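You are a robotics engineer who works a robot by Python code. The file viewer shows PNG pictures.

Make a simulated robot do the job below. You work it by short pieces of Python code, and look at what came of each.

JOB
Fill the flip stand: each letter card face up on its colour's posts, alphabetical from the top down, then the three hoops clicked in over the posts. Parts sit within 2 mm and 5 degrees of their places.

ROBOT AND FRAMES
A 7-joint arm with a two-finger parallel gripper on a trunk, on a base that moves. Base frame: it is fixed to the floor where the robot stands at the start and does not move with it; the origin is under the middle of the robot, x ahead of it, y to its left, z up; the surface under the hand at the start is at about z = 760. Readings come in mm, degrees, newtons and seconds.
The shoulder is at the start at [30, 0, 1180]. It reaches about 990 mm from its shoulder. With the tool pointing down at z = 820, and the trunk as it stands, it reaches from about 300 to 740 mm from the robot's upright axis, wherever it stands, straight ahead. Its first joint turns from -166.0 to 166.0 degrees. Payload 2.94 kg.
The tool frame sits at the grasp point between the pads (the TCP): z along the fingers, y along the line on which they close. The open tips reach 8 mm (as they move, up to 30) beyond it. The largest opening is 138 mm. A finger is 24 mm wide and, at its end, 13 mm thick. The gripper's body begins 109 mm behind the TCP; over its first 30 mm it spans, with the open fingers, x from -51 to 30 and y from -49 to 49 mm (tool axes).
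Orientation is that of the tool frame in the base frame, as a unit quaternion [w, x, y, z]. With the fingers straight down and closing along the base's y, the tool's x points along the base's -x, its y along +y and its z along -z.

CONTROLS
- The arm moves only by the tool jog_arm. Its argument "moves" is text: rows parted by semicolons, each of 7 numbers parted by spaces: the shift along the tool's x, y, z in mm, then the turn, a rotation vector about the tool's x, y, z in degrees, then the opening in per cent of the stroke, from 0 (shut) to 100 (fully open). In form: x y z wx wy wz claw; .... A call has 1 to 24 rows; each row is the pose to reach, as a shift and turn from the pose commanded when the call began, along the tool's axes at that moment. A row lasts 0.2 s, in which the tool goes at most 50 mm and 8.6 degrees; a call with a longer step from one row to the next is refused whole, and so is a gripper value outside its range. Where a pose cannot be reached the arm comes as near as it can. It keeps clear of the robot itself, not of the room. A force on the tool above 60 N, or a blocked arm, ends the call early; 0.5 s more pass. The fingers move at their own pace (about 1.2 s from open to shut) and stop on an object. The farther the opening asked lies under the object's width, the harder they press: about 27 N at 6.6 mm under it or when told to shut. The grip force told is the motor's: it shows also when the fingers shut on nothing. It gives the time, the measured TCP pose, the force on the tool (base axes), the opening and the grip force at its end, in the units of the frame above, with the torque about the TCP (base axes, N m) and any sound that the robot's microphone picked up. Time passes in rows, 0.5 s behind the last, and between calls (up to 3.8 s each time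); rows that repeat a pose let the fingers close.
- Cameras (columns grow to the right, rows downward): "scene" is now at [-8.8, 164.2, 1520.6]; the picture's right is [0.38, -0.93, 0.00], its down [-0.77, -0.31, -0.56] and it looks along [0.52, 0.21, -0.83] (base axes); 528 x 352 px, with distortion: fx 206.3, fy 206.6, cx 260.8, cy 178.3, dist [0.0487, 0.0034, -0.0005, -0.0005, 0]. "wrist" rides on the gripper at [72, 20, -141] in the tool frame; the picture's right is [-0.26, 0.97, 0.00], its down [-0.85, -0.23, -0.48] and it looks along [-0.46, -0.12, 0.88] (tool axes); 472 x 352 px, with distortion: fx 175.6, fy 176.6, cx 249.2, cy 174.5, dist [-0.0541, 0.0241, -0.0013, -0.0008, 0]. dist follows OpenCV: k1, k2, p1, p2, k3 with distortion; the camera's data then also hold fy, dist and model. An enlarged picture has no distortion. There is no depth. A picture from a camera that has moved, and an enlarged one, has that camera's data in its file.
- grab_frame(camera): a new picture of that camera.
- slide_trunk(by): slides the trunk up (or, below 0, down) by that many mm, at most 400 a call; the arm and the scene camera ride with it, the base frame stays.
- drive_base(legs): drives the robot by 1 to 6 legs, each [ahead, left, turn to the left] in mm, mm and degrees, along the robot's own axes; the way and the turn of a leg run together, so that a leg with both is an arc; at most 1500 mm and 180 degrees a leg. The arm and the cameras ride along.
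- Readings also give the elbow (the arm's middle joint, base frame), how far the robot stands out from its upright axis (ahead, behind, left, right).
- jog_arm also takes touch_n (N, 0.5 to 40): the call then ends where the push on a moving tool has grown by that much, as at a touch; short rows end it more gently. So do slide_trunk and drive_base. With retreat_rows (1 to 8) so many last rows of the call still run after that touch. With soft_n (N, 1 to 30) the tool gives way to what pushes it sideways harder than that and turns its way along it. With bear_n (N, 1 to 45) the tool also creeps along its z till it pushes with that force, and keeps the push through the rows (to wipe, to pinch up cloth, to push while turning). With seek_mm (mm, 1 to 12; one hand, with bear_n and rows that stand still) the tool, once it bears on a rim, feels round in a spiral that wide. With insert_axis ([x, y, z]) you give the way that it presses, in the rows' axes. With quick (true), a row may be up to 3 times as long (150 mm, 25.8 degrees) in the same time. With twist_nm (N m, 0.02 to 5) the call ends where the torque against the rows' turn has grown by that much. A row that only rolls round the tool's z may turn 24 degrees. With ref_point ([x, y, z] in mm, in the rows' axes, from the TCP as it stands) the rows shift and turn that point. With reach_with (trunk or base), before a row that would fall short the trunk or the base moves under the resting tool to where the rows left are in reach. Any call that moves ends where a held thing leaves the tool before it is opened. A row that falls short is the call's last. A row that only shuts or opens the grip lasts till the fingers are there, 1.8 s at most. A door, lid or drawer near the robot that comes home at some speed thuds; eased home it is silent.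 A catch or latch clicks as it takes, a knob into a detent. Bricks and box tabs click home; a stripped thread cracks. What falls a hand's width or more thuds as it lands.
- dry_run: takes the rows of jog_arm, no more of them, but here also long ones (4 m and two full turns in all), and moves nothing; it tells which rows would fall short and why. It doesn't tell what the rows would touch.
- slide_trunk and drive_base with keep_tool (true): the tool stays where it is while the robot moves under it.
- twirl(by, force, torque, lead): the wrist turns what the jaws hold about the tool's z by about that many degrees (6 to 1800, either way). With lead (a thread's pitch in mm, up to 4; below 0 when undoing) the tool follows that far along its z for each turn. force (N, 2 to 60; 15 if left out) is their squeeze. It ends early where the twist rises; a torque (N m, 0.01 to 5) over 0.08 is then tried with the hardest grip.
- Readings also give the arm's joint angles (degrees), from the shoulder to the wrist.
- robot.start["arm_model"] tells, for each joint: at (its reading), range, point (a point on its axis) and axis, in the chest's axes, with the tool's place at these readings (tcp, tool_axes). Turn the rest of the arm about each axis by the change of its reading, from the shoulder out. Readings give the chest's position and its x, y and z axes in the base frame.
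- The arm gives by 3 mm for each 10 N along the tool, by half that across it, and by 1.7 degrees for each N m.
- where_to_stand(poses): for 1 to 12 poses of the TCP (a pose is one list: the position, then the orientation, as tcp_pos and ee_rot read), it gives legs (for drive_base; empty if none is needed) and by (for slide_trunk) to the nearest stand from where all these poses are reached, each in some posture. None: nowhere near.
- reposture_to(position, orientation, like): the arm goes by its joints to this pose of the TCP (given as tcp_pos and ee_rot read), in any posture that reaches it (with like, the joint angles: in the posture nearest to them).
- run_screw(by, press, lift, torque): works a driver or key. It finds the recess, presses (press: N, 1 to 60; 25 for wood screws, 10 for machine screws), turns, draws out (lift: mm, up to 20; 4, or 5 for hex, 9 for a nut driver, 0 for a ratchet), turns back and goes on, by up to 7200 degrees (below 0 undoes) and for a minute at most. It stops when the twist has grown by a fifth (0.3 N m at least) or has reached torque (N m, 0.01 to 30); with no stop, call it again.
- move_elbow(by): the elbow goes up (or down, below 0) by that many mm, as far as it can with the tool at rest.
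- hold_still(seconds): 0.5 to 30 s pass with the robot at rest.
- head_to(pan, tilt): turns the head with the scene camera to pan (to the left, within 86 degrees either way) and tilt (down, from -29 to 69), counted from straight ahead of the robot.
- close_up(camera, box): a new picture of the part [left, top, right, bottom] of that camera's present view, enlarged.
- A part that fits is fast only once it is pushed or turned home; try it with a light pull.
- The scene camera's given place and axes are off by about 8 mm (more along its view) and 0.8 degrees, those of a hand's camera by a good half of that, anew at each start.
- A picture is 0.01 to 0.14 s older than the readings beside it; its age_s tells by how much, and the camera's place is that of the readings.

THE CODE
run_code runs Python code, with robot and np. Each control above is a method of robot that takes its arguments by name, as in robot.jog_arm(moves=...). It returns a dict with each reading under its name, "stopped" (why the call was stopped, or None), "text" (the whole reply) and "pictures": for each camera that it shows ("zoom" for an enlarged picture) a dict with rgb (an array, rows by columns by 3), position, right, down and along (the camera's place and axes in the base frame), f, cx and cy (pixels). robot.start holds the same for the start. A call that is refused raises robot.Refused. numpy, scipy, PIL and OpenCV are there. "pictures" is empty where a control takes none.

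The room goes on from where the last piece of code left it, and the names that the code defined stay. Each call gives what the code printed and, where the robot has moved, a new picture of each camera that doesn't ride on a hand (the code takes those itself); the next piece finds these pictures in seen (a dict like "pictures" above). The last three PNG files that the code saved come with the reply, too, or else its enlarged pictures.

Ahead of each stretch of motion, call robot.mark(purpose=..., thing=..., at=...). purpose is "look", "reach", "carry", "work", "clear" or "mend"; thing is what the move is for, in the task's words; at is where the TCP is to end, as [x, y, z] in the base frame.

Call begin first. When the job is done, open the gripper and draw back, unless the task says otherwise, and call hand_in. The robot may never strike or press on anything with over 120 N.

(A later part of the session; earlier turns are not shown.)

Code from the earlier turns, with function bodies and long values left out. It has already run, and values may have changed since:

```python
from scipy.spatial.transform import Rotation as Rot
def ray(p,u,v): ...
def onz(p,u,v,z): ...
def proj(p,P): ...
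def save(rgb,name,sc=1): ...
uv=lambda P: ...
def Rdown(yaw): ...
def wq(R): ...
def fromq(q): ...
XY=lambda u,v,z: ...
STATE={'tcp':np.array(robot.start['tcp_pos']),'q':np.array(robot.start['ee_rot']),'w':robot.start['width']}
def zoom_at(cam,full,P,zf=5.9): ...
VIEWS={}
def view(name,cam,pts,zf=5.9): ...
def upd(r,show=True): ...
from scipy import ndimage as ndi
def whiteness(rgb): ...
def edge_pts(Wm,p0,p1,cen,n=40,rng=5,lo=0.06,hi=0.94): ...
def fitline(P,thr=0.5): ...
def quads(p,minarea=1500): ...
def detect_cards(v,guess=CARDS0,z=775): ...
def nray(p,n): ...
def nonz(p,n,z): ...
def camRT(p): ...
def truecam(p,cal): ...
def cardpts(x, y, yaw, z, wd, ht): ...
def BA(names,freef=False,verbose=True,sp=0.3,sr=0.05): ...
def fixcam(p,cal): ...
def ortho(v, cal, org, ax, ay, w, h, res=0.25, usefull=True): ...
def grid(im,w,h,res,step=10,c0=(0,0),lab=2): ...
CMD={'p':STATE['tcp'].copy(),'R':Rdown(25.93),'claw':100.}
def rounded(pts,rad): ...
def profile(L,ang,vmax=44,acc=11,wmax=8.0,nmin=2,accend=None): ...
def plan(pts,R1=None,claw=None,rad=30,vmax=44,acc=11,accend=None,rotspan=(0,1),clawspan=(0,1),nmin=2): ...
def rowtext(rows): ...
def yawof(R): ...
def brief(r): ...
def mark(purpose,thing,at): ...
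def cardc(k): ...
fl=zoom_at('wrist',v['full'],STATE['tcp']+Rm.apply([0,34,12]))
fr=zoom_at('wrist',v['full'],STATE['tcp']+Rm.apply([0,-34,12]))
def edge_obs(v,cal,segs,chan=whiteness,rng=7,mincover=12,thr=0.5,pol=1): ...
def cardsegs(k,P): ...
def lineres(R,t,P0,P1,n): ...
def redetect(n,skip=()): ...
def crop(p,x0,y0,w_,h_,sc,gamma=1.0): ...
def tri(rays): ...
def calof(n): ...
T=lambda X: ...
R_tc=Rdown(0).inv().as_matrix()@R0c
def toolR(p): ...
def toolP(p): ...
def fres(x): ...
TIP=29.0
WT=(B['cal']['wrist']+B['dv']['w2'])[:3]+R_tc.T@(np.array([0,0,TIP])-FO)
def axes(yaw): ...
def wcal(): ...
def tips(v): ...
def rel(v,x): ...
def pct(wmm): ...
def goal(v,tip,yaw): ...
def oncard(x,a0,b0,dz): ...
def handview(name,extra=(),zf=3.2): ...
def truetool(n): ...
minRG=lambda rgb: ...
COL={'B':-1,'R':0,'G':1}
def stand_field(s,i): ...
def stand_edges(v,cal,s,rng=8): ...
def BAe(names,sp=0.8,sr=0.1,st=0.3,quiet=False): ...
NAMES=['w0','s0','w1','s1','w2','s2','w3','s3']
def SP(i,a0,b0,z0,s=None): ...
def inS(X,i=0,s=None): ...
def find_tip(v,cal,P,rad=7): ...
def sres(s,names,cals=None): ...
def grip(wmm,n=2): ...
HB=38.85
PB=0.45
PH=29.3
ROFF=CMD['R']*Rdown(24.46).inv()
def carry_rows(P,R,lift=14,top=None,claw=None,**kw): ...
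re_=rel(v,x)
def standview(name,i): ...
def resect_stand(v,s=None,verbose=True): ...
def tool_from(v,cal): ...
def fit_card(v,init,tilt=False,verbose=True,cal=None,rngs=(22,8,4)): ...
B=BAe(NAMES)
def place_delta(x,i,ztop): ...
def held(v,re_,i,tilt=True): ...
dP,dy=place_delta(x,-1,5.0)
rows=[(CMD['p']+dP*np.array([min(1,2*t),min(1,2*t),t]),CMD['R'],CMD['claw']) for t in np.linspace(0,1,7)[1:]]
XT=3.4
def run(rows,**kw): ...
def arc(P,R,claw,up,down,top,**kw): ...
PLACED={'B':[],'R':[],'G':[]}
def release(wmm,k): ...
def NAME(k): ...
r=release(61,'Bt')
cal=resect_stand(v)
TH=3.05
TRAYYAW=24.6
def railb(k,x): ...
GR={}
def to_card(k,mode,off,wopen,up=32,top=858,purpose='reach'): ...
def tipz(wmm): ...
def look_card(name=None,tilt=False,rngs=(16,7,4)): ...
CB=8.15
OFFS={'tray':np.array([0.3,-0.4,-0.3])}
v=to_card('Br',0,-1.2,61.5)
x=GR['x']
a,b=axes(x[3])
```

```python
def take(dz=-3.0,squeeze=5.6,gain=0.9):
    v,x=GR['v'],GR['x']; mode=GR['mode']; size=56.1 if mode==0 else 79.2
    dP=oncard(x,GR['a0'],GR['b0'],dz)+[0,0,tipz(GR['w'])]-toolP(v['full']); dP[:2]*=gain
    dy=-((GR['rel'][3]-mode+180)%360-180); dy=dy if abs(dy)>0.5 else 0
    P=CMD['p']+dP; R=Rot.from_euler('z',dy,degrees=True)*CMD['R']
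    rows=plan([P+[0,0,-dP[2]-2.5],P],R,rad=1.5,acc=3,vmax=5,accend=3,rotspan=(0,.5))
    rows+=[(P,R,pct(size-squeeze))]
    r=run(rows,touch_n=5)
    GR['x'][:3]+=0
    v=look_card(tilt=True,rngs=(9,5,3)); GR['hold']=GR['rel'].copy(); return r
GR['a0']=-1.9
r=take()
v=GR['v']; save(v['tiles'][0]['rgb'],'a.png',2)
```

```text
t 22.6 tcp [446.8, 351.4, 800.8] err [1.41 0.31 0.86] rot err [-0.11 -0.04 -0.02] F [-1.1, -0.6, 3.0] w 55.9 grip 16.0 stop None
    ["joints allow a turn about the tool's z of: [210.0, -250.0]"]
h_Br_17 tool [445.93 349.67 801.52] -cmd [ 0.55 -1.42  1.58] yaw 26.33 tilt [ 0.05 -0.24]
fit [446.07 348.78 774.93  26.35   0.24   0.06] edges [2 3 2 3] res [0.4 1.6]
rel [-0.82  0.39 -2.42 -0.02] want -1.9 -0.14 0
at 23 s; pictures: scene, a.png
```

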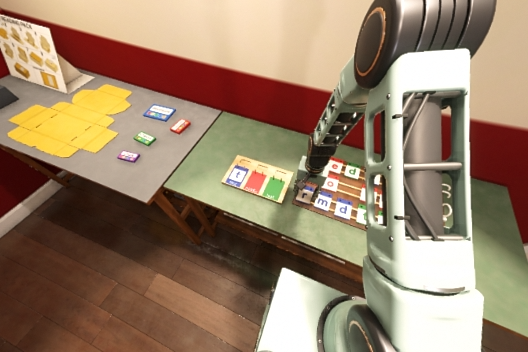

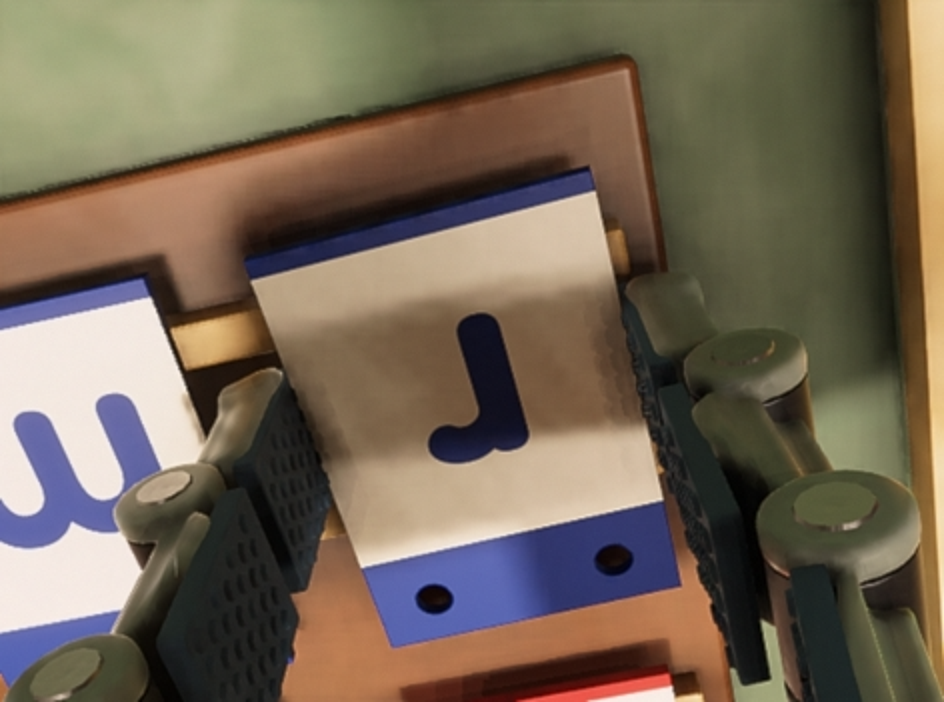

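```python
def boxes(v,cal,holding):
    out=[]; a,b=axes(B['stand'][3]); M=np.stack([a,b,[0,0,1]],1)
    for c,i in COL.items():
        n=len(PLACED[c])
        if n: out.append((SP(i,0,-30.3,n*TH/2),M,np.array([28.1+2,39.6+1.5,n*TH/2+.3])))
    if v['cam']=='wrist':
        Pt,Rt=tool_from(v,cal); Mt=Rt.as_matrix(); hw=v['w']/2
        for s in (-1,1): out.append((Pt+Rt.apply([0,s*(hw+10),-40]),Mt,np.array([16,13,72])))
        if holding is not None:
            ac,bc=axes(yawof(Rt)-holding[3]); c0=Pt+Rt.apply([0,0,TIP])-ac*holding[0]-bc*holding[1]-[0,0,holding[2]]
            out.append((c0+bc*CB-[0,0,1.5],np.stack([ac,bc,[0,0,1]],1),np.array([30,41.5,2])))
    return out
def hidden(t,P,bx):
    h=np.zeros(len(P),bool)
    for c,M,e in bx:
        o=(t-c)@M; d=(P-t)@M; d=np.where(abs(d)<1e-9,1e-9,d); t1=(-e-o)/d; t2=(e-o)/d
        lo=np.minimum(t1,t2).max(1); hi=np.maximum(t1,t2).min(1); h|=(lo<hi)&(lo<1)&(hi>0)
    return h
def stand_edges(v,cal,s,rng=8):
    segs=[]; R,t=truecam(v['full'],cal); bx=boxes(v,cal,v.get('holding'))
    for i in (-1,0,1):
        for sid,P0,P1,Pc in cardsegs(i,stand_field(s,i)):
            ts=np.linspace(0,1,41); P=P0+(P1-P0)*ts[:,None]; lab,n=ndi.label(~hidden(t,P,bx))
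            for j in range(1,n+1):
                Q=P[lab==j]
                if np.linalg.norm(Q[-1]-Q[0])>12: segs.append((sid,Q[0],Q[-1],Pc))
    return edge_obs(v,cal,segs,chan=minRG,pol=-1,rng=rng)
OFFS['B']=OFFS['R']=OFFS['G']=np.array([1.5,-0.2,-0.4])
def to_posts(top=None):
    k=GR['k']; i=COL[k[0]]; h=GR['hold']; sy=B['stand'][3]
    P=SP(i,h[0],PB-HB+h[1],PH+8+TH+h[2])+[0,0,TIP]-OFFS.get((k[0],GR['mode']),OFFS[k[0]])
    rows=arc(P,ROFF*Rdown(sy+h[3]),None,12,6,P[2]+22 if top is None else top,acc=9.5,rotspan=(0.15,0.9))
    assert len(rows)<=24,len(rows)
    mark('carry',NAME(k),P-[0,0,PH+4-TH*len(PLACED[k[0]])]); r=run(rows); return look_held()
def look_held():
    k=GR['k']; i=COL[k[0]]; v=standview('p_%s_%d'%(k,len(VIEWS)),i); v['holding']=GR['hold']
    GR['x'],GR['h']=held(v,GR['hold'],i); GR['v']=v; return v
v=to_posts(); save(v['tiles'][0]['rgb'],'a.png',2)
```

```text
t 25.6 tcp [309.0, 611.5, 842.7] err [-0.38 -0.02  0.28] rot err [-0.13  0.07  0.09] F [0.9, -0.2, -0.4] w 55.9 grip 15.7 stop None
    ["joints allow a turn about the tool's z of: [150.0, -250.0]"]
p_Br_18 tool [309.53 610.88 841.94] -cmd [ 0.15 -0.64 -0.48] yaw 25.19 tilt [-0.08 -0.12]
resect [ 0.24  0.11 -0.22 -0.03  0.03 -0.01] edges 34 good 34 10 med 0.28
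fit [309.53 610.   810.01  24.63  -7.16  -1.45] edges [0 6 5 4] res [0.2 0.5]
slip [-0.08 -0.26 -5.64] holes-posts [ 0.11 -1.39 34.92] yaw -0.47 true-cmd [ 0.16 -0.32 -0.19] tool tilt [-0.05 -0.15]
at 26 s; pictures: scene, a.png
```

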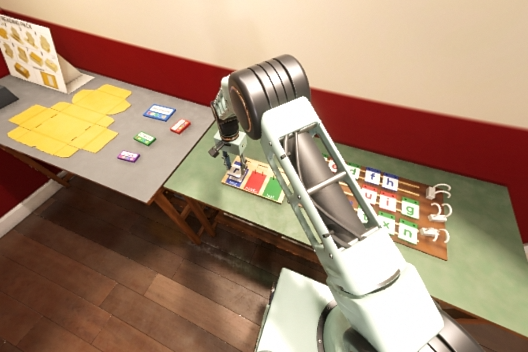

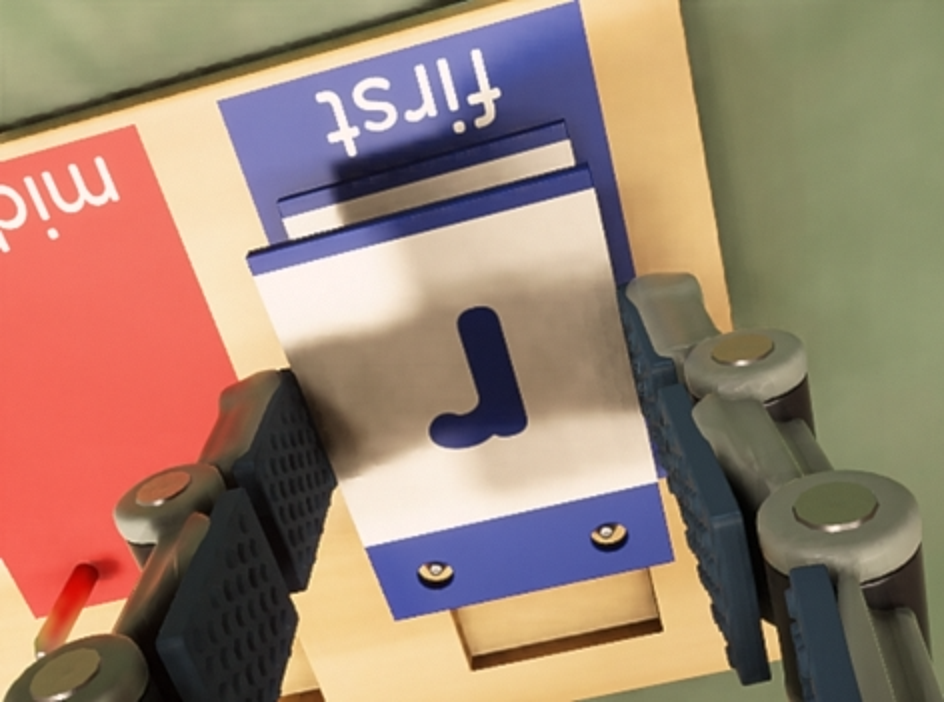

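```python
x=GR['x']; cal=v['cal']; v['tiles'].append(zoom_at('wrist',v['full'],SP(-1,0,0,PH),5.9))
x=fit_card(v,x,tilt=True,cal=cal,rngs=(12,6,3))
def onc(x,a0,b0,dz=0):
    a,b=axes(x[3]); return x[:3]+Rot.from_rotvec(np.radians(x[4]*a+x[5]*b)).apply(a*a0+b*b0+[0,0,dz])
print('holes',inS(onc(x,-17,HB),-1),inS(onc(x,17,HB),-1),'bottom',inS(onc(x,0,-31.5),-1))
Pt,Rt=tool_from(v,cal); print('tips',inS(Pt+Rt.apply([0,0,TIP]),-1),'card under tips',inS(onc(x,0,0.4),-1))
save(v['tiles'][-1]['rgb'],'a.png',2)
vs=view('s5','scene',[SP(-1,0,-35,30)]); p=vs['tiles'][0]
save(crop(p,150,100,220,140,6,0.8),'b.png')
```

```text
fit [309.69 610.19 811.21  25.32  -4.27   0.39] edges [5 7 5 5] res [0.3 3.9]
holes [-17.45943374  -0.88809629  33.34764162] [16.53955943 -0.77046163 33.11392169] bottom [ -0.18123876 -70.98389193  38.4629042 ]
tips [ -1.23012253 -39.21841817  38.14075676] card under tips [ -0.30761372 -39.1724896   36.09041366]
at 26 s; pictures: a.png, b.png
```

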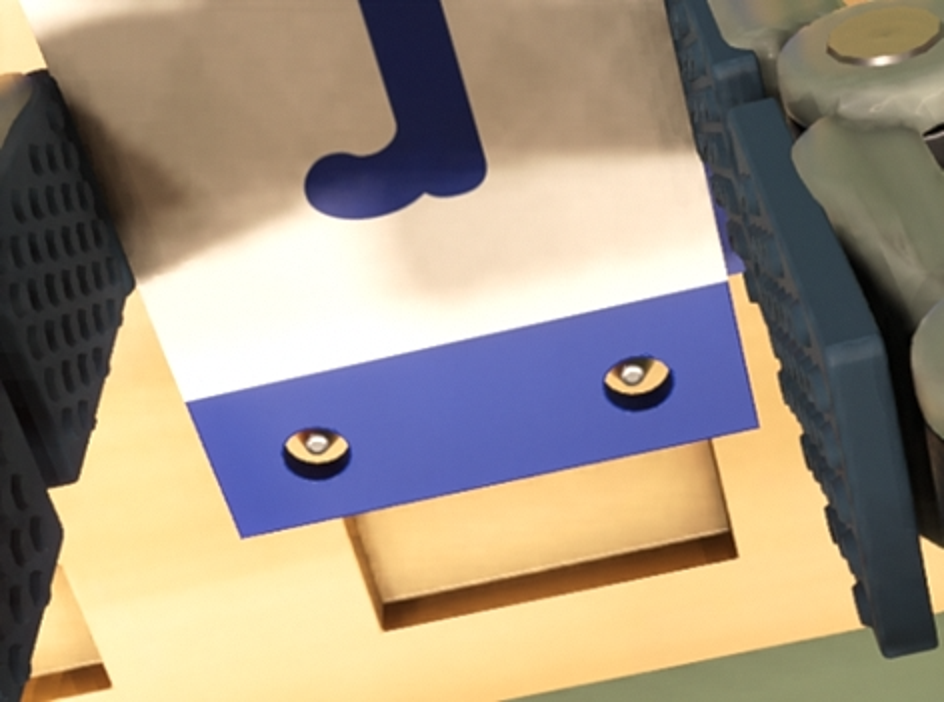

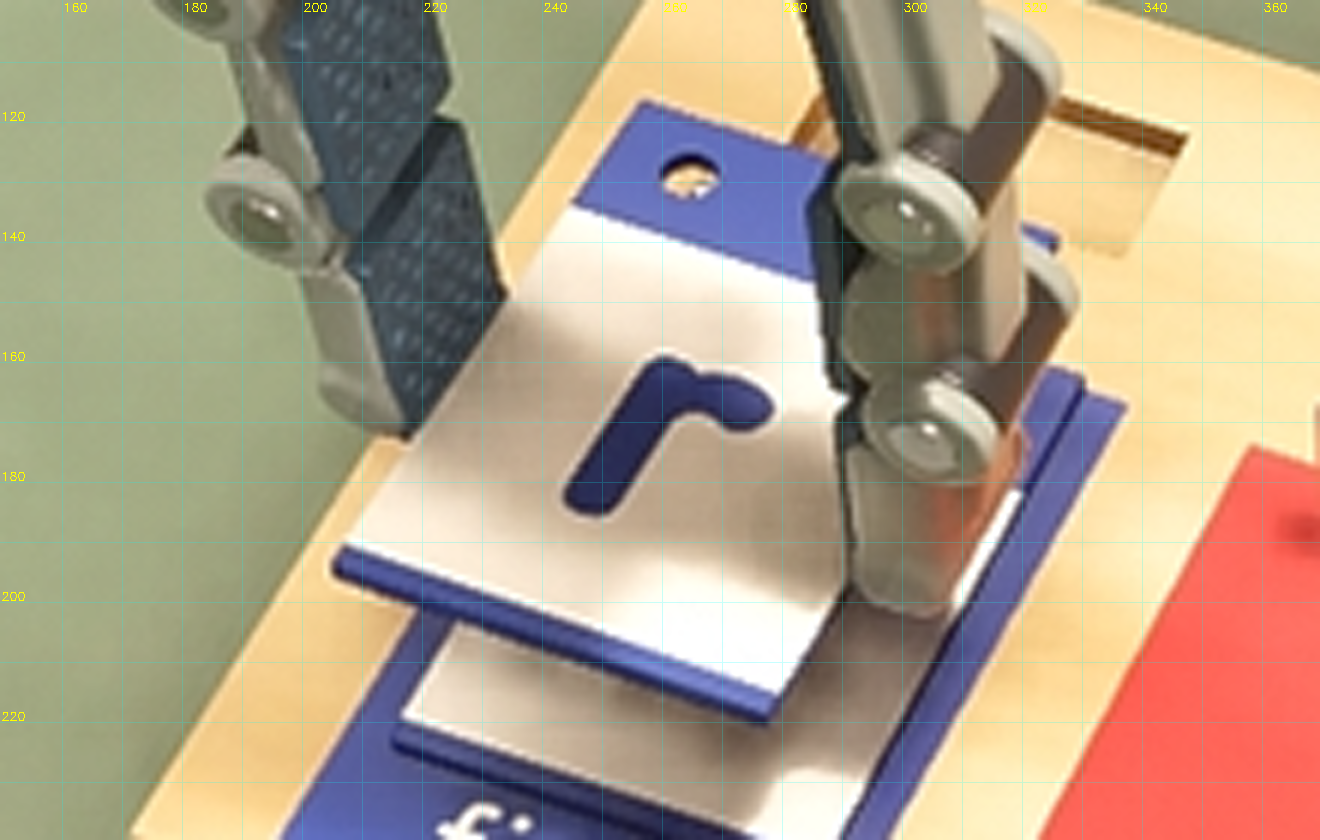

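```python
a,b=axes(B['stand'][3]); dP=a*0.4+b*1.1+[0,0,-28.0]
P=CMD['p']+dP
rows=[(CMD['p']+dP*[1,1,0]+[0,0,-0.8],CMD['R'],CMD['claw'])]
sv=dict(CMD); CMD['p']=rows[0][0]; rows+=plan([P],acc=2.5,vmax=5,accend=2.5); CMD.update(sv)
r=run(rows,touch_n=4)
v=standview('p6',-1); v['holding']=GR['hold']; cal=resect_stand(v)
x2=x.copy(); x2[:3]+=dP; x=fit_card(v,x2,tilt=True,cal=cal,rngs=(14,6,3))
print('holes',inS(onc(x,-17,HB),-1),inS(onc(x,17,HB),-1),'bottom',inS(onc(x,0,-31.5),-1))
save(v['tiles'][0]['rgb'],'a.png',2)
```

```text
t 27.8 tcp [312.0, 613.0, 814.7] err [1.45 1.38 0.28] rot err [-0.13  0.07  0.09] F [0.0, 0.4, 0.2] w 55.9 grip 15.3 stop None
    ["joints allow a turn about the tool's z of: [150.0, -250.0]"]
p6 tool [313.2  610.55 814.18] -cmd [ 2.65 -1.07 -0.24] yaw 25.25 tilt [-0.08 -0.08]
resect [ 0.76 -0.87 -1.23 -0.07 -0.01  0.03] edges 30 good 30 10 med 0.35
fit [311.91 610.   784.28  25.27  -4.37   0.31] edges [4 5 4 3] res [0.3 4.3]
holes [-16.31120986   1.05280457   6.31613862] [17.68817477  1.14316625  6.13261763] bottom [  0.90387308 -69.04674589  11.59026834]
at 28 s; pictures: scene, a.png
```

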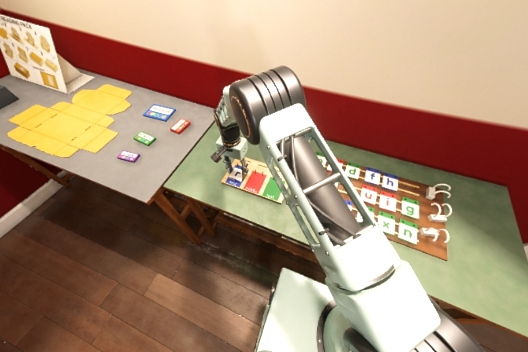

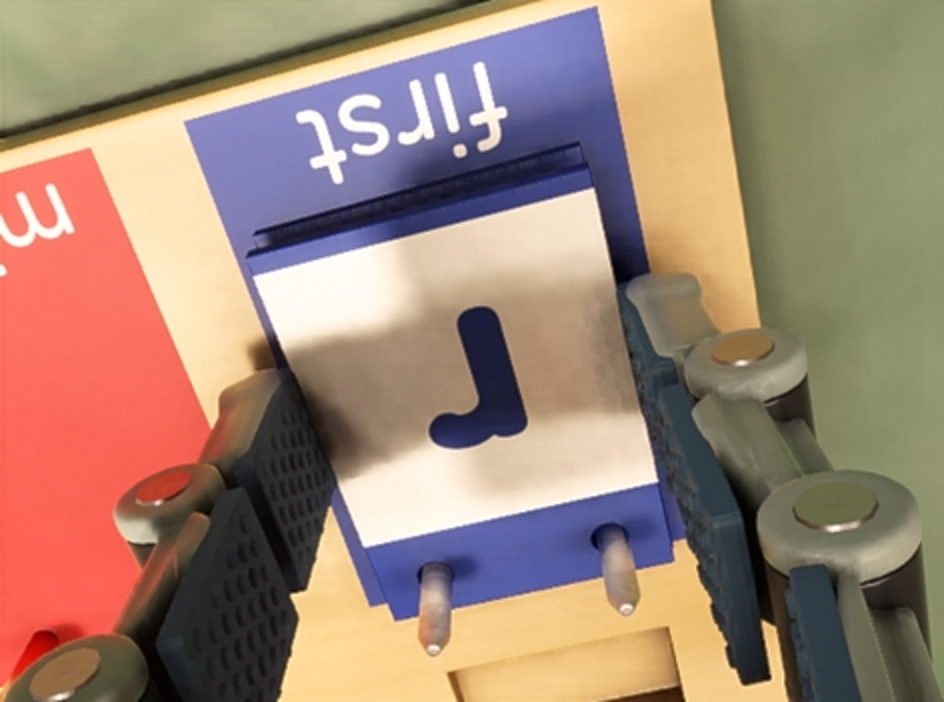

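```python
def check_stack(k,show=None):
    i=COL[k[0]]; n=len(PLACED[k[0]])
    v=standview('q_%s_%d'%(k,len(VIEWS)),i); cal=resect_stand(v,verbose=False); v['cal']=cal
    x=fit_card(v,np.r_[SP(i,0,PB-HB,TH*n),B['stand'][3]],tilt=True,cal=cal,rngs=(9,5,3),verbose=False)
    if x is not None: print('STACK',k,n,'holes-posts',(inS(oncard(x,0,HB,0),i)-[0,PB,TH*n]).round(2),'yaw',round(x[3]-B['stand'][3],2),'tilt',x[4:].round(2),'res',round(v['cardres'],2),v['cardn'])
    if show: save(v['tiles'][0]['rgb'],show,1.5)
    return x
r=release(63,'Br'); PLACED['B'].append('Br'); xs=check_stack('Br','c.png')
def take(dz=-4.6,squeeze=5.8,gain=0.9):
    v,x=GR['v'],GR['x']; mode=GR['mode']; size=56.1 if mode==0 else 79.2
    dP=oncard(x,GR['a0'],GR['b0'],dz)+[0,0,tipz(GR['w'])]-toolP(v['full']); dP[:2]*=gain
    dy=-((GR['rel'][3]-mode+180)%360-180); dy=dy if abs(dy)>0.5 else 0
    P=CMD['p']+dP; R=Rot.from_euler('z',dy,degrees=True)*CMD['R']
    r=run(plan([P+[0,0,-dP[2]-2.5],P],R,rad=1.5,acc=3,vmax=5,accend=3,rotspan=(0,.5)),touch_n=5)
    if r['stopped']: look_card(rngs=(12,6,3)); return False
    r=grip(size-squeeze,1)
    v=look_card(tilt=True,rngs=(12,6,3)); GR['hold']=GR['rel'].copy(); return True
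assert xs is not None and abs(inS(xs[:3],-1)[2]-2*TH)<1.2
OFFS['tray']=np.array([0.8,-1.0,0.3])
v=to_card('Bm',0,-0.7,63)
x=GR['x']; a,b=axes(x[3])
save(grid(ortho(v,wcal(),x[:3],a,b,120,100,0.16),120,100,0.16,5),'b.png')
```

```text
t 28.7 tcp [311.9, 612.9, 814.7] err [ 1.35  1.28 -0.02] rot err [-0.13  0.07  0.09] F [0.6, -0.2, 0.1] w 63.5 grip 0.1 stop None
    ["joints allow a turn about the tool's z of: [150.0, -250.0]"]
q_Br_21 tool [313.21 610.54 814.19] -cmd [ 2.66 -1.09 -0.54] yaw 25.24 tilt [-0.08 -0.08]
STACK Br 2 holes-posts [ 0.56  0.21 -0.36] yaw 0.01 tilt [-0.08 -0.08] res 0.22 4
t 32.0 tcp [478.1, 284.6, 814.3] err [2.33 0.95 0.73] rot err [-0.22 -0.07  0.25] F [-0.4, -0.6, -0.7] w 63.5 grip 0.1 stop None
    ["joints allow a turn about the tool's z of: [220.0, -240.0]"]
h_Bm_22 tool [478.1  281.79 814.44] -cmd [ 2.33 -1.86  0.87] yaw 24.34 tilt [-0.08 -0.2 ]
fit [477.32 280.88 774.22  24.12   0.     0.  ] edges [2 3 2 3] res [0.3 0.9]
rel [-0.43  1.16 11.22  0.22] want -0.7 0.32 0
at 32 s; pictures: scene, c.png, b.png
```

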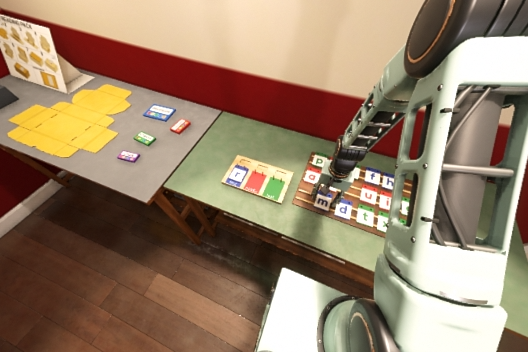

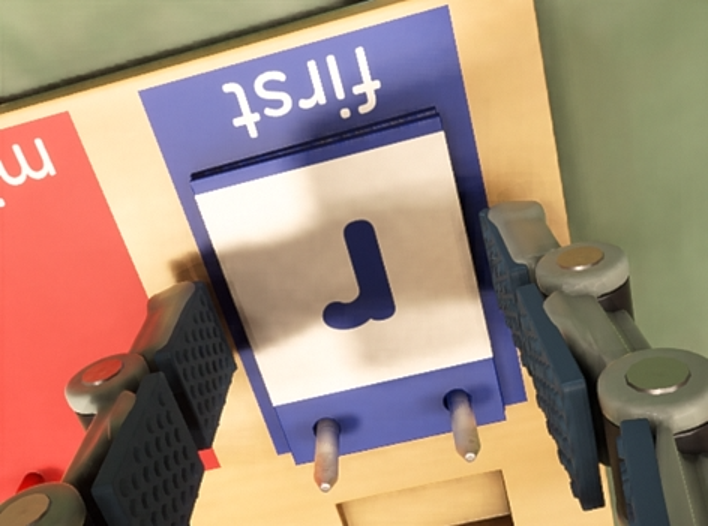

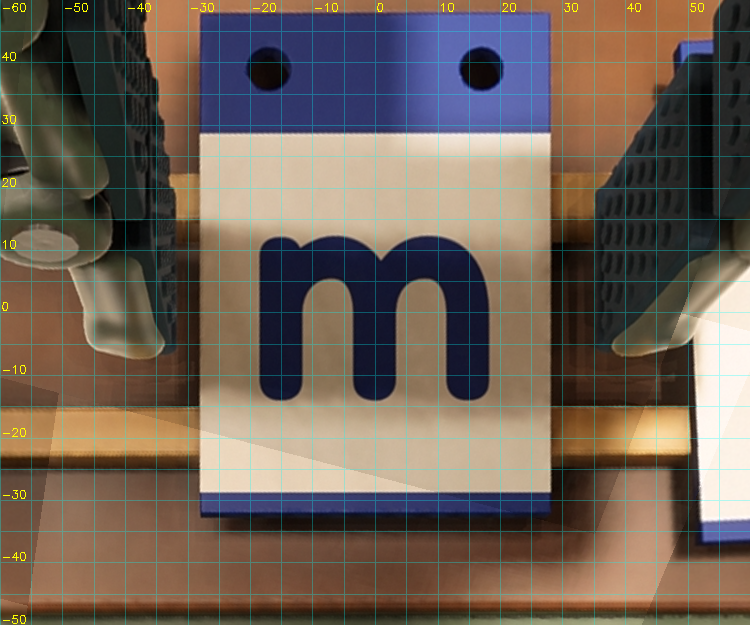

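```python
ok=take()
if ok and abs(STATE['w']-55.7)<1 and GR['hold'][2]<-3.5:
    OFFS['B']=np.array([0.9,-0.3,-0.2])
    v=to_posts(); save(v['tiles'][0]['rgb'],'a.png',2)
```

```text
t 33.5 tcp [476.5, 282.7, 797.0] err [ 1.43 -0.83 -0.75] rot err [-0.11 -0.04  0.  ] F [-0.8, 0.2, 0.4] w 63.5 grip 0.0 stop None
    ["joints allow a turn about the tool's z of: [220.0, -250.0]"]
t 34.0 tcp [476.6, 282.8, 796.9] err [ 1.53 -0.73 -0.85] rot err [-0.11 -0.04  0.  ] F [-0.1, -0.8, -0.1] w 55.6 grip 12.9 stop None
    ['mean force: [-0.15, 0.29, 0.05]', "joints allow a turn about the tool's z of: [220.0, -250.0]"]
h_Bm_23 tool [476.15 281.77 797.72] -cmd [ 1.09 -1.76 -0.03] yaw 24.32 tilt [-0.08 -0.26]
fit [476.93 281.08 774.84  24.3    0.25   0.1 ] edges [2 3 2 3] res [0.4 3.1]
rel [-0.86 -0.32 -6.12  0.02] want -0.7 0.32 0
t 37.3 tcp [310.2, 610.3, 838.7] err [ 0.88 -1.05  0.18] rot err [-0.36  0.02  0.08] F [-0.3, 0.0, 0.0] w 55.6 grip 16.0 stop None
    ["joints allow a turn about the tool's z of: [150.0, -250.0]"]
p_Bm_24 tool [309.87 609.78 837.58] -cmd [ 0.55 -1.57 -0.94] yaw 25.26 tilt [-0.08 -0.31]
resect [ 0.61  0.12 -0.08  0.04 -0.07 -0.01] edges 33 good 33 10 med 0.29
fit [310.4  609.45 814.94  25.19   0.09  -0.08] edges [4 6 5 4] res [0.2 2.1]
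slip [-0.17 -0.    0.16] holes-posts [ 0.6  -0.84 39.85] yaw 0.09 true-cmd [ 0.44 -1.18 -0.87] tool tilt [-0.15 -0.28]
at 37 s; pictures: scene, a.png
```

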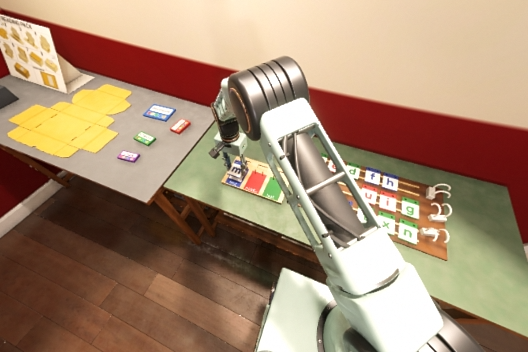

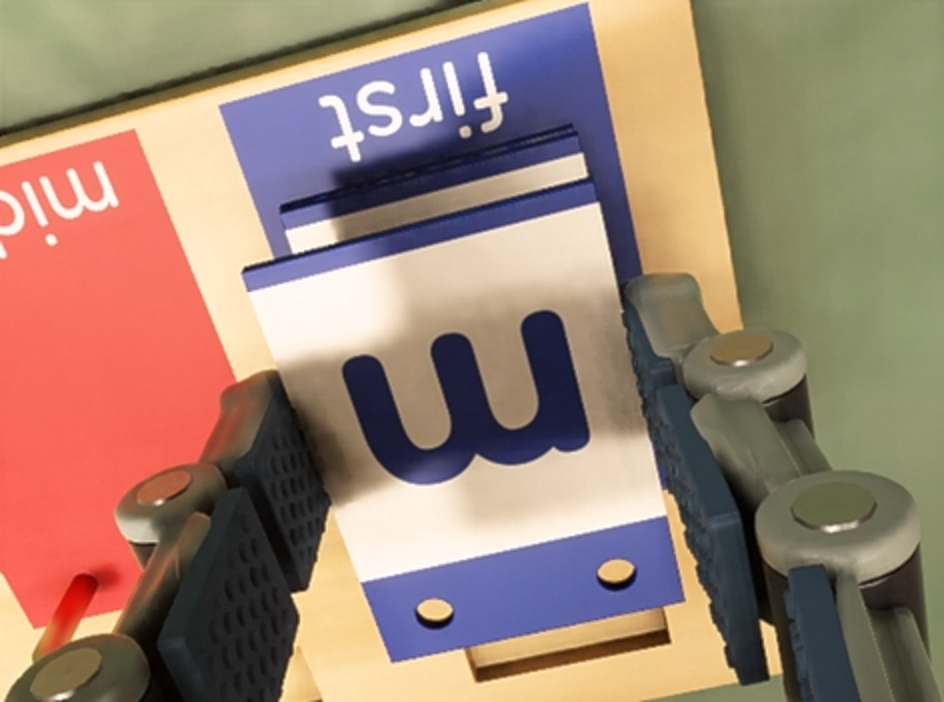

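```python
def lower(gain=0.65,margin=0.7):
    k=GR['k']; i=COL[k[0]]; n=len(PLACED[k[0]]); x=GR['x']; h=GR['h']
    assert abs(x[4])<1.5 and abs(x[5])<1.5 and GR['v']['cardn']==4 and GR['v']['cardres']<1.2 and np.hypot(*h[:2])<5, 'check the held card'
    Pt,Rt=tool_from(GR['v'],GR['v']['cal']); tipzS=Pt[2]-tipz(STATE['w'])-XT-B['stand'][2]
    a,b=axes(B['stand'][3]); e=a*h[0]+b*h[1]; L=np.linalg.norm(e); g=max(gain,(L-0.6)/max(L,1e-6))
    dP=-g*e+[0,0,n*TH+margin-tipzS]
    dy=B['stand'][3]-x[3]; dy=0.7*dy if abs(dy)>0.45 else 0
    P=CMD['p']+dP; R=Rot.from_euler('z',dy,degrees=True)*CMD['R']
    rows=plan([P+[0,0,-dP[2]-2.5],P],R,rad=1.5,acc=3,vmax=5,accend=2.2,rotspan=(0,.3))
    r=run(rows,touch_n=5); look_held()
    z=GR['h'][2]; ok=(z<PH-2) and abs(GR['x'][4])<3 and np.hypot(*GR['h'][:2])<1.6
    print('on posts:',ok,'drop',round(z-(n+1)*TH,1)); return ok
def let_go(extra=7):
    k=GR['k']; r=release((56.1 if GR['mode']==0 else 79.2)+extra,k); PLACED[k[0]].append(k); xs=check_stack(k,'c.png')
    n=len(PLACED[k[0]]); return xs is not None and abs(inS(xs[:3],COL[k[0]])[2]-n*TH)<1.3 and abs(xs[4])<1.2
if lower(): print(let_go())
```

```text
t 39.1 tcp [310.4, 611.4, 814.4] err [ 0.75 -0.53 -0.76] rot err [-0.36  0.02  0.08] F [-0.4, 1.2, 0.1] w 55.6 grip 15.6 stop None
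    ["joints allow a turn about the tool's z of: [150.0, -250.0]"]
p_Bm_25 tool [311.16 610.67 814.94] -cmd [ 1.52 -1.26 -0.22] yaw 25.23 tilt [-0.23 -0.31]
resect [ 0.23 -0.16  0.33  0.03  0.06  0.03] edges 30 good 30 10 med 0.24
fit [311.68 610.35 791.81  25.27   0.05   0.08] edges [3 5 4 3] res [0.3 1. ]
slip [-0.17  0.02  0.15] holes-posts [ 0.28  0.7  16.72] yaw 0.16 true-cmd [ 1.4  -0.88 -0.62] tool tilt [-0.17 -0.27]
on posts: True drop 7.6
t 39.7 tcp [310.5, 611.3, 814.4] err [ 0.85 -0.63 -1.06] rot err [-0.36  0.02  0.08] F [0.0, 0.1, -0.1] w 63.1 grip 0.1 stop None
    ["joints allow a turn about the tool's z of: [150.0, -250.0]"]
q_Bm_26 tool [311.25 610.66 814.94] -cmd [ 1.6  -1.27 -0.52] yaw 25.24 tilt [-0.24 -0.3 ]
STACK Bm 3 holes-posts [ 0.29  0.33 -0.47] yaw 0.2 tilt [-0.04 -0.13] res 0.25 4
True
at 40 s; pictures: scene, c.png
```

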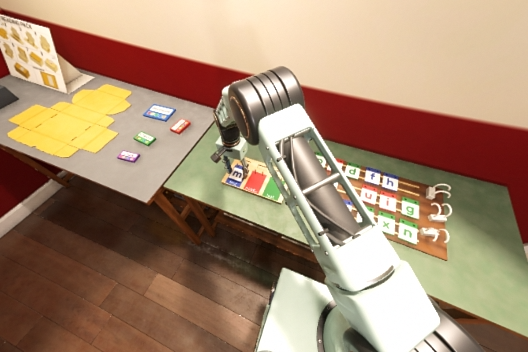

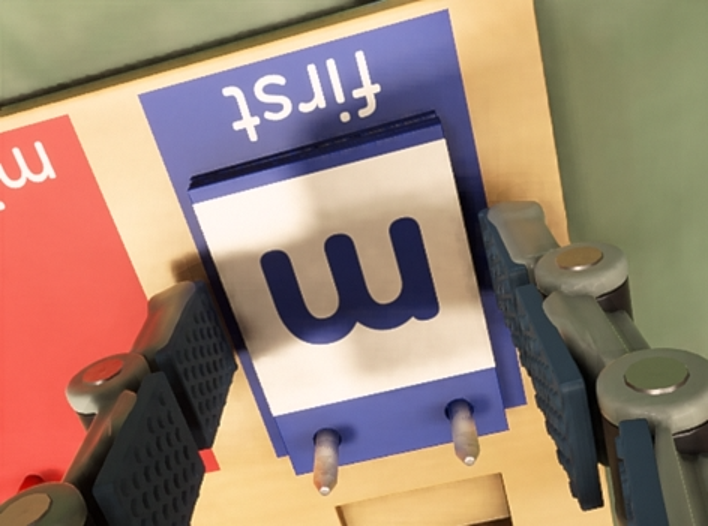

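```python
TH=3.0
WT=WT+R_tc.T@np.array([0,0.8,0])
for n in VIEWS:
    if n.startswith(('p_','q_')) and 'sedges' in VIEWS[n] and n not in NAMES: NAMES.append(n); B['dv'][n]=VIEWS[n]['d']
B=BAe(NAMES,quiet=True)
ROFF=Rot.from_euler('z',0.12,degrees=True)
def tipz(wmm): return TIP if wmm<70 else 27.5
OFFS['tray']=np.array([1.0,-1.0,0.0])
k='Bh'; c_=B['cards'][k]; P=oncard(np.r_[cardc(k),c_[2]],0,CB,10)+[0,0,27.5]
rows=arc(P,ROFF*Rdown(c_[2]+90),pct(85),28,10,856,acc=10,rotspan=(0.15,0.95)); print(len(rows),robot.dry_run(moves=rowtext(rows))['text'])
v=to_card('Bh',90,0.6,85,up=28,top=856)
x=GR['x']; a,b=axes(x[3]); print(STATE['r']['joint angles'])
save(v['full']['rgb'],'a.png',2); save(grid(ortho(v,wcal(),x[:3],a,b,120,140,0.18),120,140,0.18,5),'b.png')
```

```text
cost 140.6 wrist [ 0.98 -6.36 -4.55  0.07 -0.04 -0.12] [0.3  0.3  0.3  0.04 0.04 0.06] 
scene [ 0.58  1.48 17.77 -0.15 -0.32  0.95] 
z,w,h [774.97  56.14  57.47] [0.47 0.05 0.06] 
stand [380.96 551.02 775.2   25.12  83.96  33.88  99.57] [0.43 0.42 0.46 0.06 0.08 0.03 0.1 ]
20 every row is in reach
t 44.0 tcp [753.1, 157.1, 812.5] err [ 1.06 -1.21  0.03] rot err [0.06 0.51 0.17] F [0.4, 0.7, 0.4] w 84.7 grip 0.1 stop None
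    ["joints allow a turn about the tool's z of: [300.0, -100.0]"]
h_Bh_27 tool [754.15 156.85 813.39] -cmd [ 2.11 -1.46  0.93] yaw 114.16 tilt [0.   0.44]
fit [745.46 154.34 775.22  23.95   0.    -0.  ] edges [2 3 3 3] res [0.3 0.8]
rel [ 1.15  8.76  9.17 90.21] want 0 8.75 90
[24.3, 66.9, 19.6, 68.0, -24.0, 49.4, -88.3]
at 44 s; pictures: scene, a.png, b.png
```

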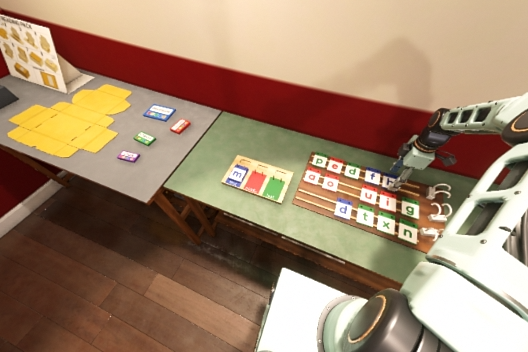

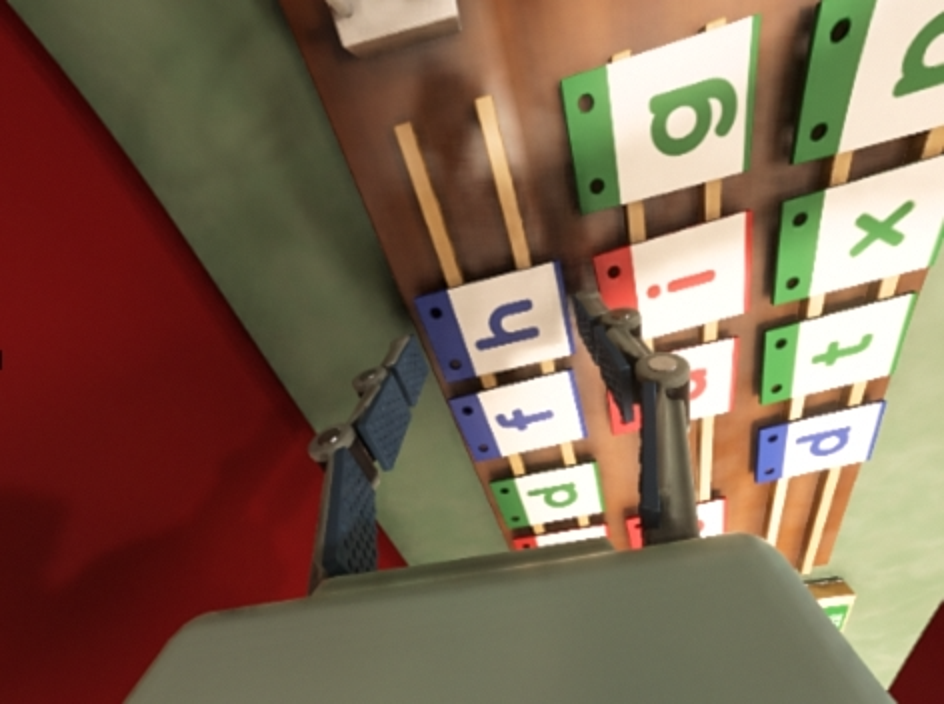

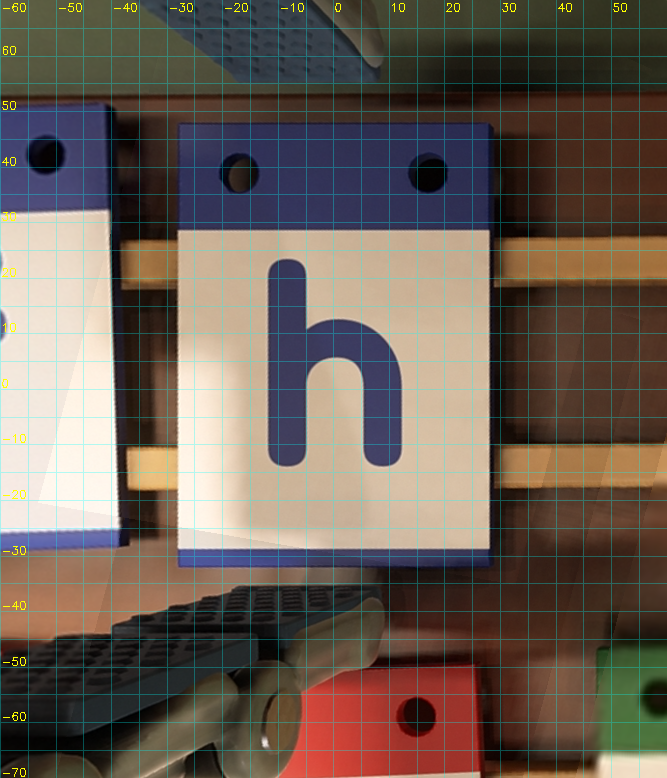

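```python
CB=7.9
def toolortho(v,tiles,xplane,yc,zc,w_,h_,res=0.08):
    Pt,Rt=tool_from(v,wcal()); vv={'full':v['full'],'tiles':tiles}
    im=ortho(vv,wcal(),Pt+Rt.apply([xplane,yc,zc]),Rt.apply([0,1,0]),Rt.apply([0,0,1]),w_,h_,res,usefull=False)
    return grid(im,w_,h_,res,2,(yc,zc),lab=2)
Pt,Rt=tool_from(v,wcal())
tl=[zoom_at('wrist',v['full'],Pt+Rt.apply([13,s*50,5]),5.9) for s in (-1,1)]
top=np.hstack([toolortho(VIEWS['w2'],[fr,fl],13.5,s*42,8,36,56,0.11) for s in (-1,1)]+[toolortho(v,tl,13.5,s*52,8,36,56,0.11) for s in (-1,1)])
save(top,'a.png')
```

```text
at 44 s; pictures: a.png
```

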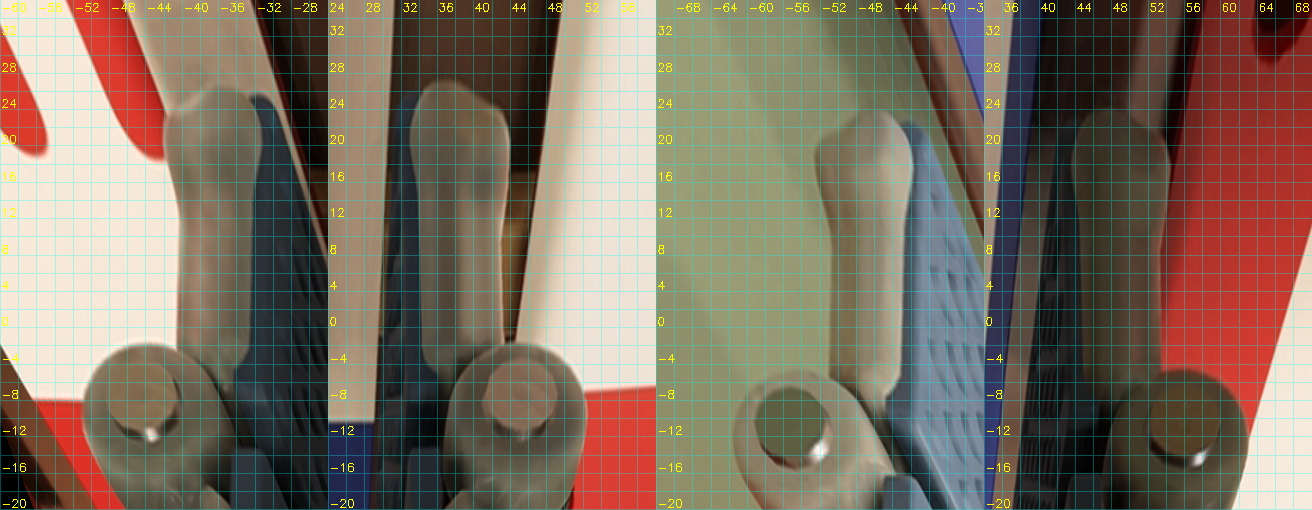

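```python
def tipz(wmm): return 29+1.31-(70-np.sqrt(70**2-(wmm/2-18)**2))
XT=2.8; LEN=79.8
def take(dz=-4.7,squeeze=5.8,gain=0.75):
    v,x=GR['v'],GR['x']; mode=GR['mode']; size=56.1 if mode==0 else LEN
    dP=oncard(x,GR['a0'],GR['b0'],dz)+[0,0,tipz(size)]-toolP(v['full']); L=np.linalg.norm(dP[:2]); dP[:2]*=max(gain,(L-0.5)/max(L,1e-6))
    dy=-((GR['rel'][3]-mode+180)%360-180); dy=0.8*dy if abs(dy)>0.5 else 0
    P=CMD['p']+dP; R=Rot.from_euler('z',dy,degrees=True)*CMD['R']
    r=run(plan([P+[0,0,-dP[2]-2.5],P],R,rad=1.5,acc=3,vmax=5,accend=3,rotspan=(0,.5)),touch_n=5)
    if r['stopped']: look_card(rngs=(12,6,3)); return False
    r=grip(size-squeeze,1)
    v=look_card(tilt=True,rngs=(12,6,3)); GR['hold']=GR['rel'].copy()
    depth=-(GR['hold'][2]+TIP-tipz(size)); print('depth',round(depth,2))
    return abs(STATE['w']-size+0.4)<1.2 and depth>3.3 and abs(GR['x'][4])<1.2 and abs(GR['x'][5])<1.2
GR['b0']=CB+0.5
ok=take()
save(GR['v']['tiles'][0]['rgb'],'b.png',2)
if ok:
    v=to_posts(); save(v['full']['rgb'],'c.png',2); save(v['tiles'][0]['rgb'],'a.png',2)
```

```text
t 45.4 tcp [752.2, 158.3, 796.5] err [ 0.92 -0.68  0.11] rot err [-0.07  0.32  0.11] F [0.8, -0.5, -0.1] w 84.7 grip 0.2 stop None
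    ["joints allow a turn about the tool's z of: [300.0, -100.0]"]
t 46.9 tcp [752.3, 158.3, 796.6] err [ 1.02 -0.68  0.21] rot err [-0.07  0.32  0.11] F [-0.2, 0.6, 0.5] w 79.5 grip 15.7 stop None
    ['mean force: [0.01, 0.01, 0.23]', "joints allow a turn about the tool's z of: [300.0, -100.0]"]
h_Bh_28 tool [753.64 157.4  796.57] -cmd [ 2.36 -1.58  0.18] yaw 113.93 tilt [-0.08  0.32]
fit [746.17 154.04 774.13  23.96   0.38  -0.02] edges [2 3 2 3] res [0.2 0.7]
rel [-0.07  8.03 -6.56 89.97] want 0 8.4 90
depth 4.36
t 51.4 tcp [318.3, 615.2, 839.4] err [1.42 0.69 1.26] rot err [ 0.19 -0.12  0.2 ] F [-0.2, -0.5, -0.2] w 80.1 grip 16.4 stop None
    ["joints allow a turn about the tool's z of: [240.0, -160.0]"]
p_Bh_29 tool [317.83 613.03 837.25] -cmd [ 0.95 -1.47 -0.89] yaw 115.25 tilt [ 0.38 -0.16]
resect [-0.58  0.82 -0.71  0.11  0.    0.1 ] edges 25 good 25 7 med 0.71
fit [311.21 609.74 812.76  25.19   0.75  -0.16] edges [3 3 3 3] res [0.2 0.6]
slip [-0.01 -0.15 -2.91] holes-posts [ 1.14  0.18 37.56] yaw 0.07 true-cmd [ 1.51 -1.27 -0.03] tool tilt [ 0.26 -0.13]
at 51 s; pictures: scene, b.png, c.png, a.png
```

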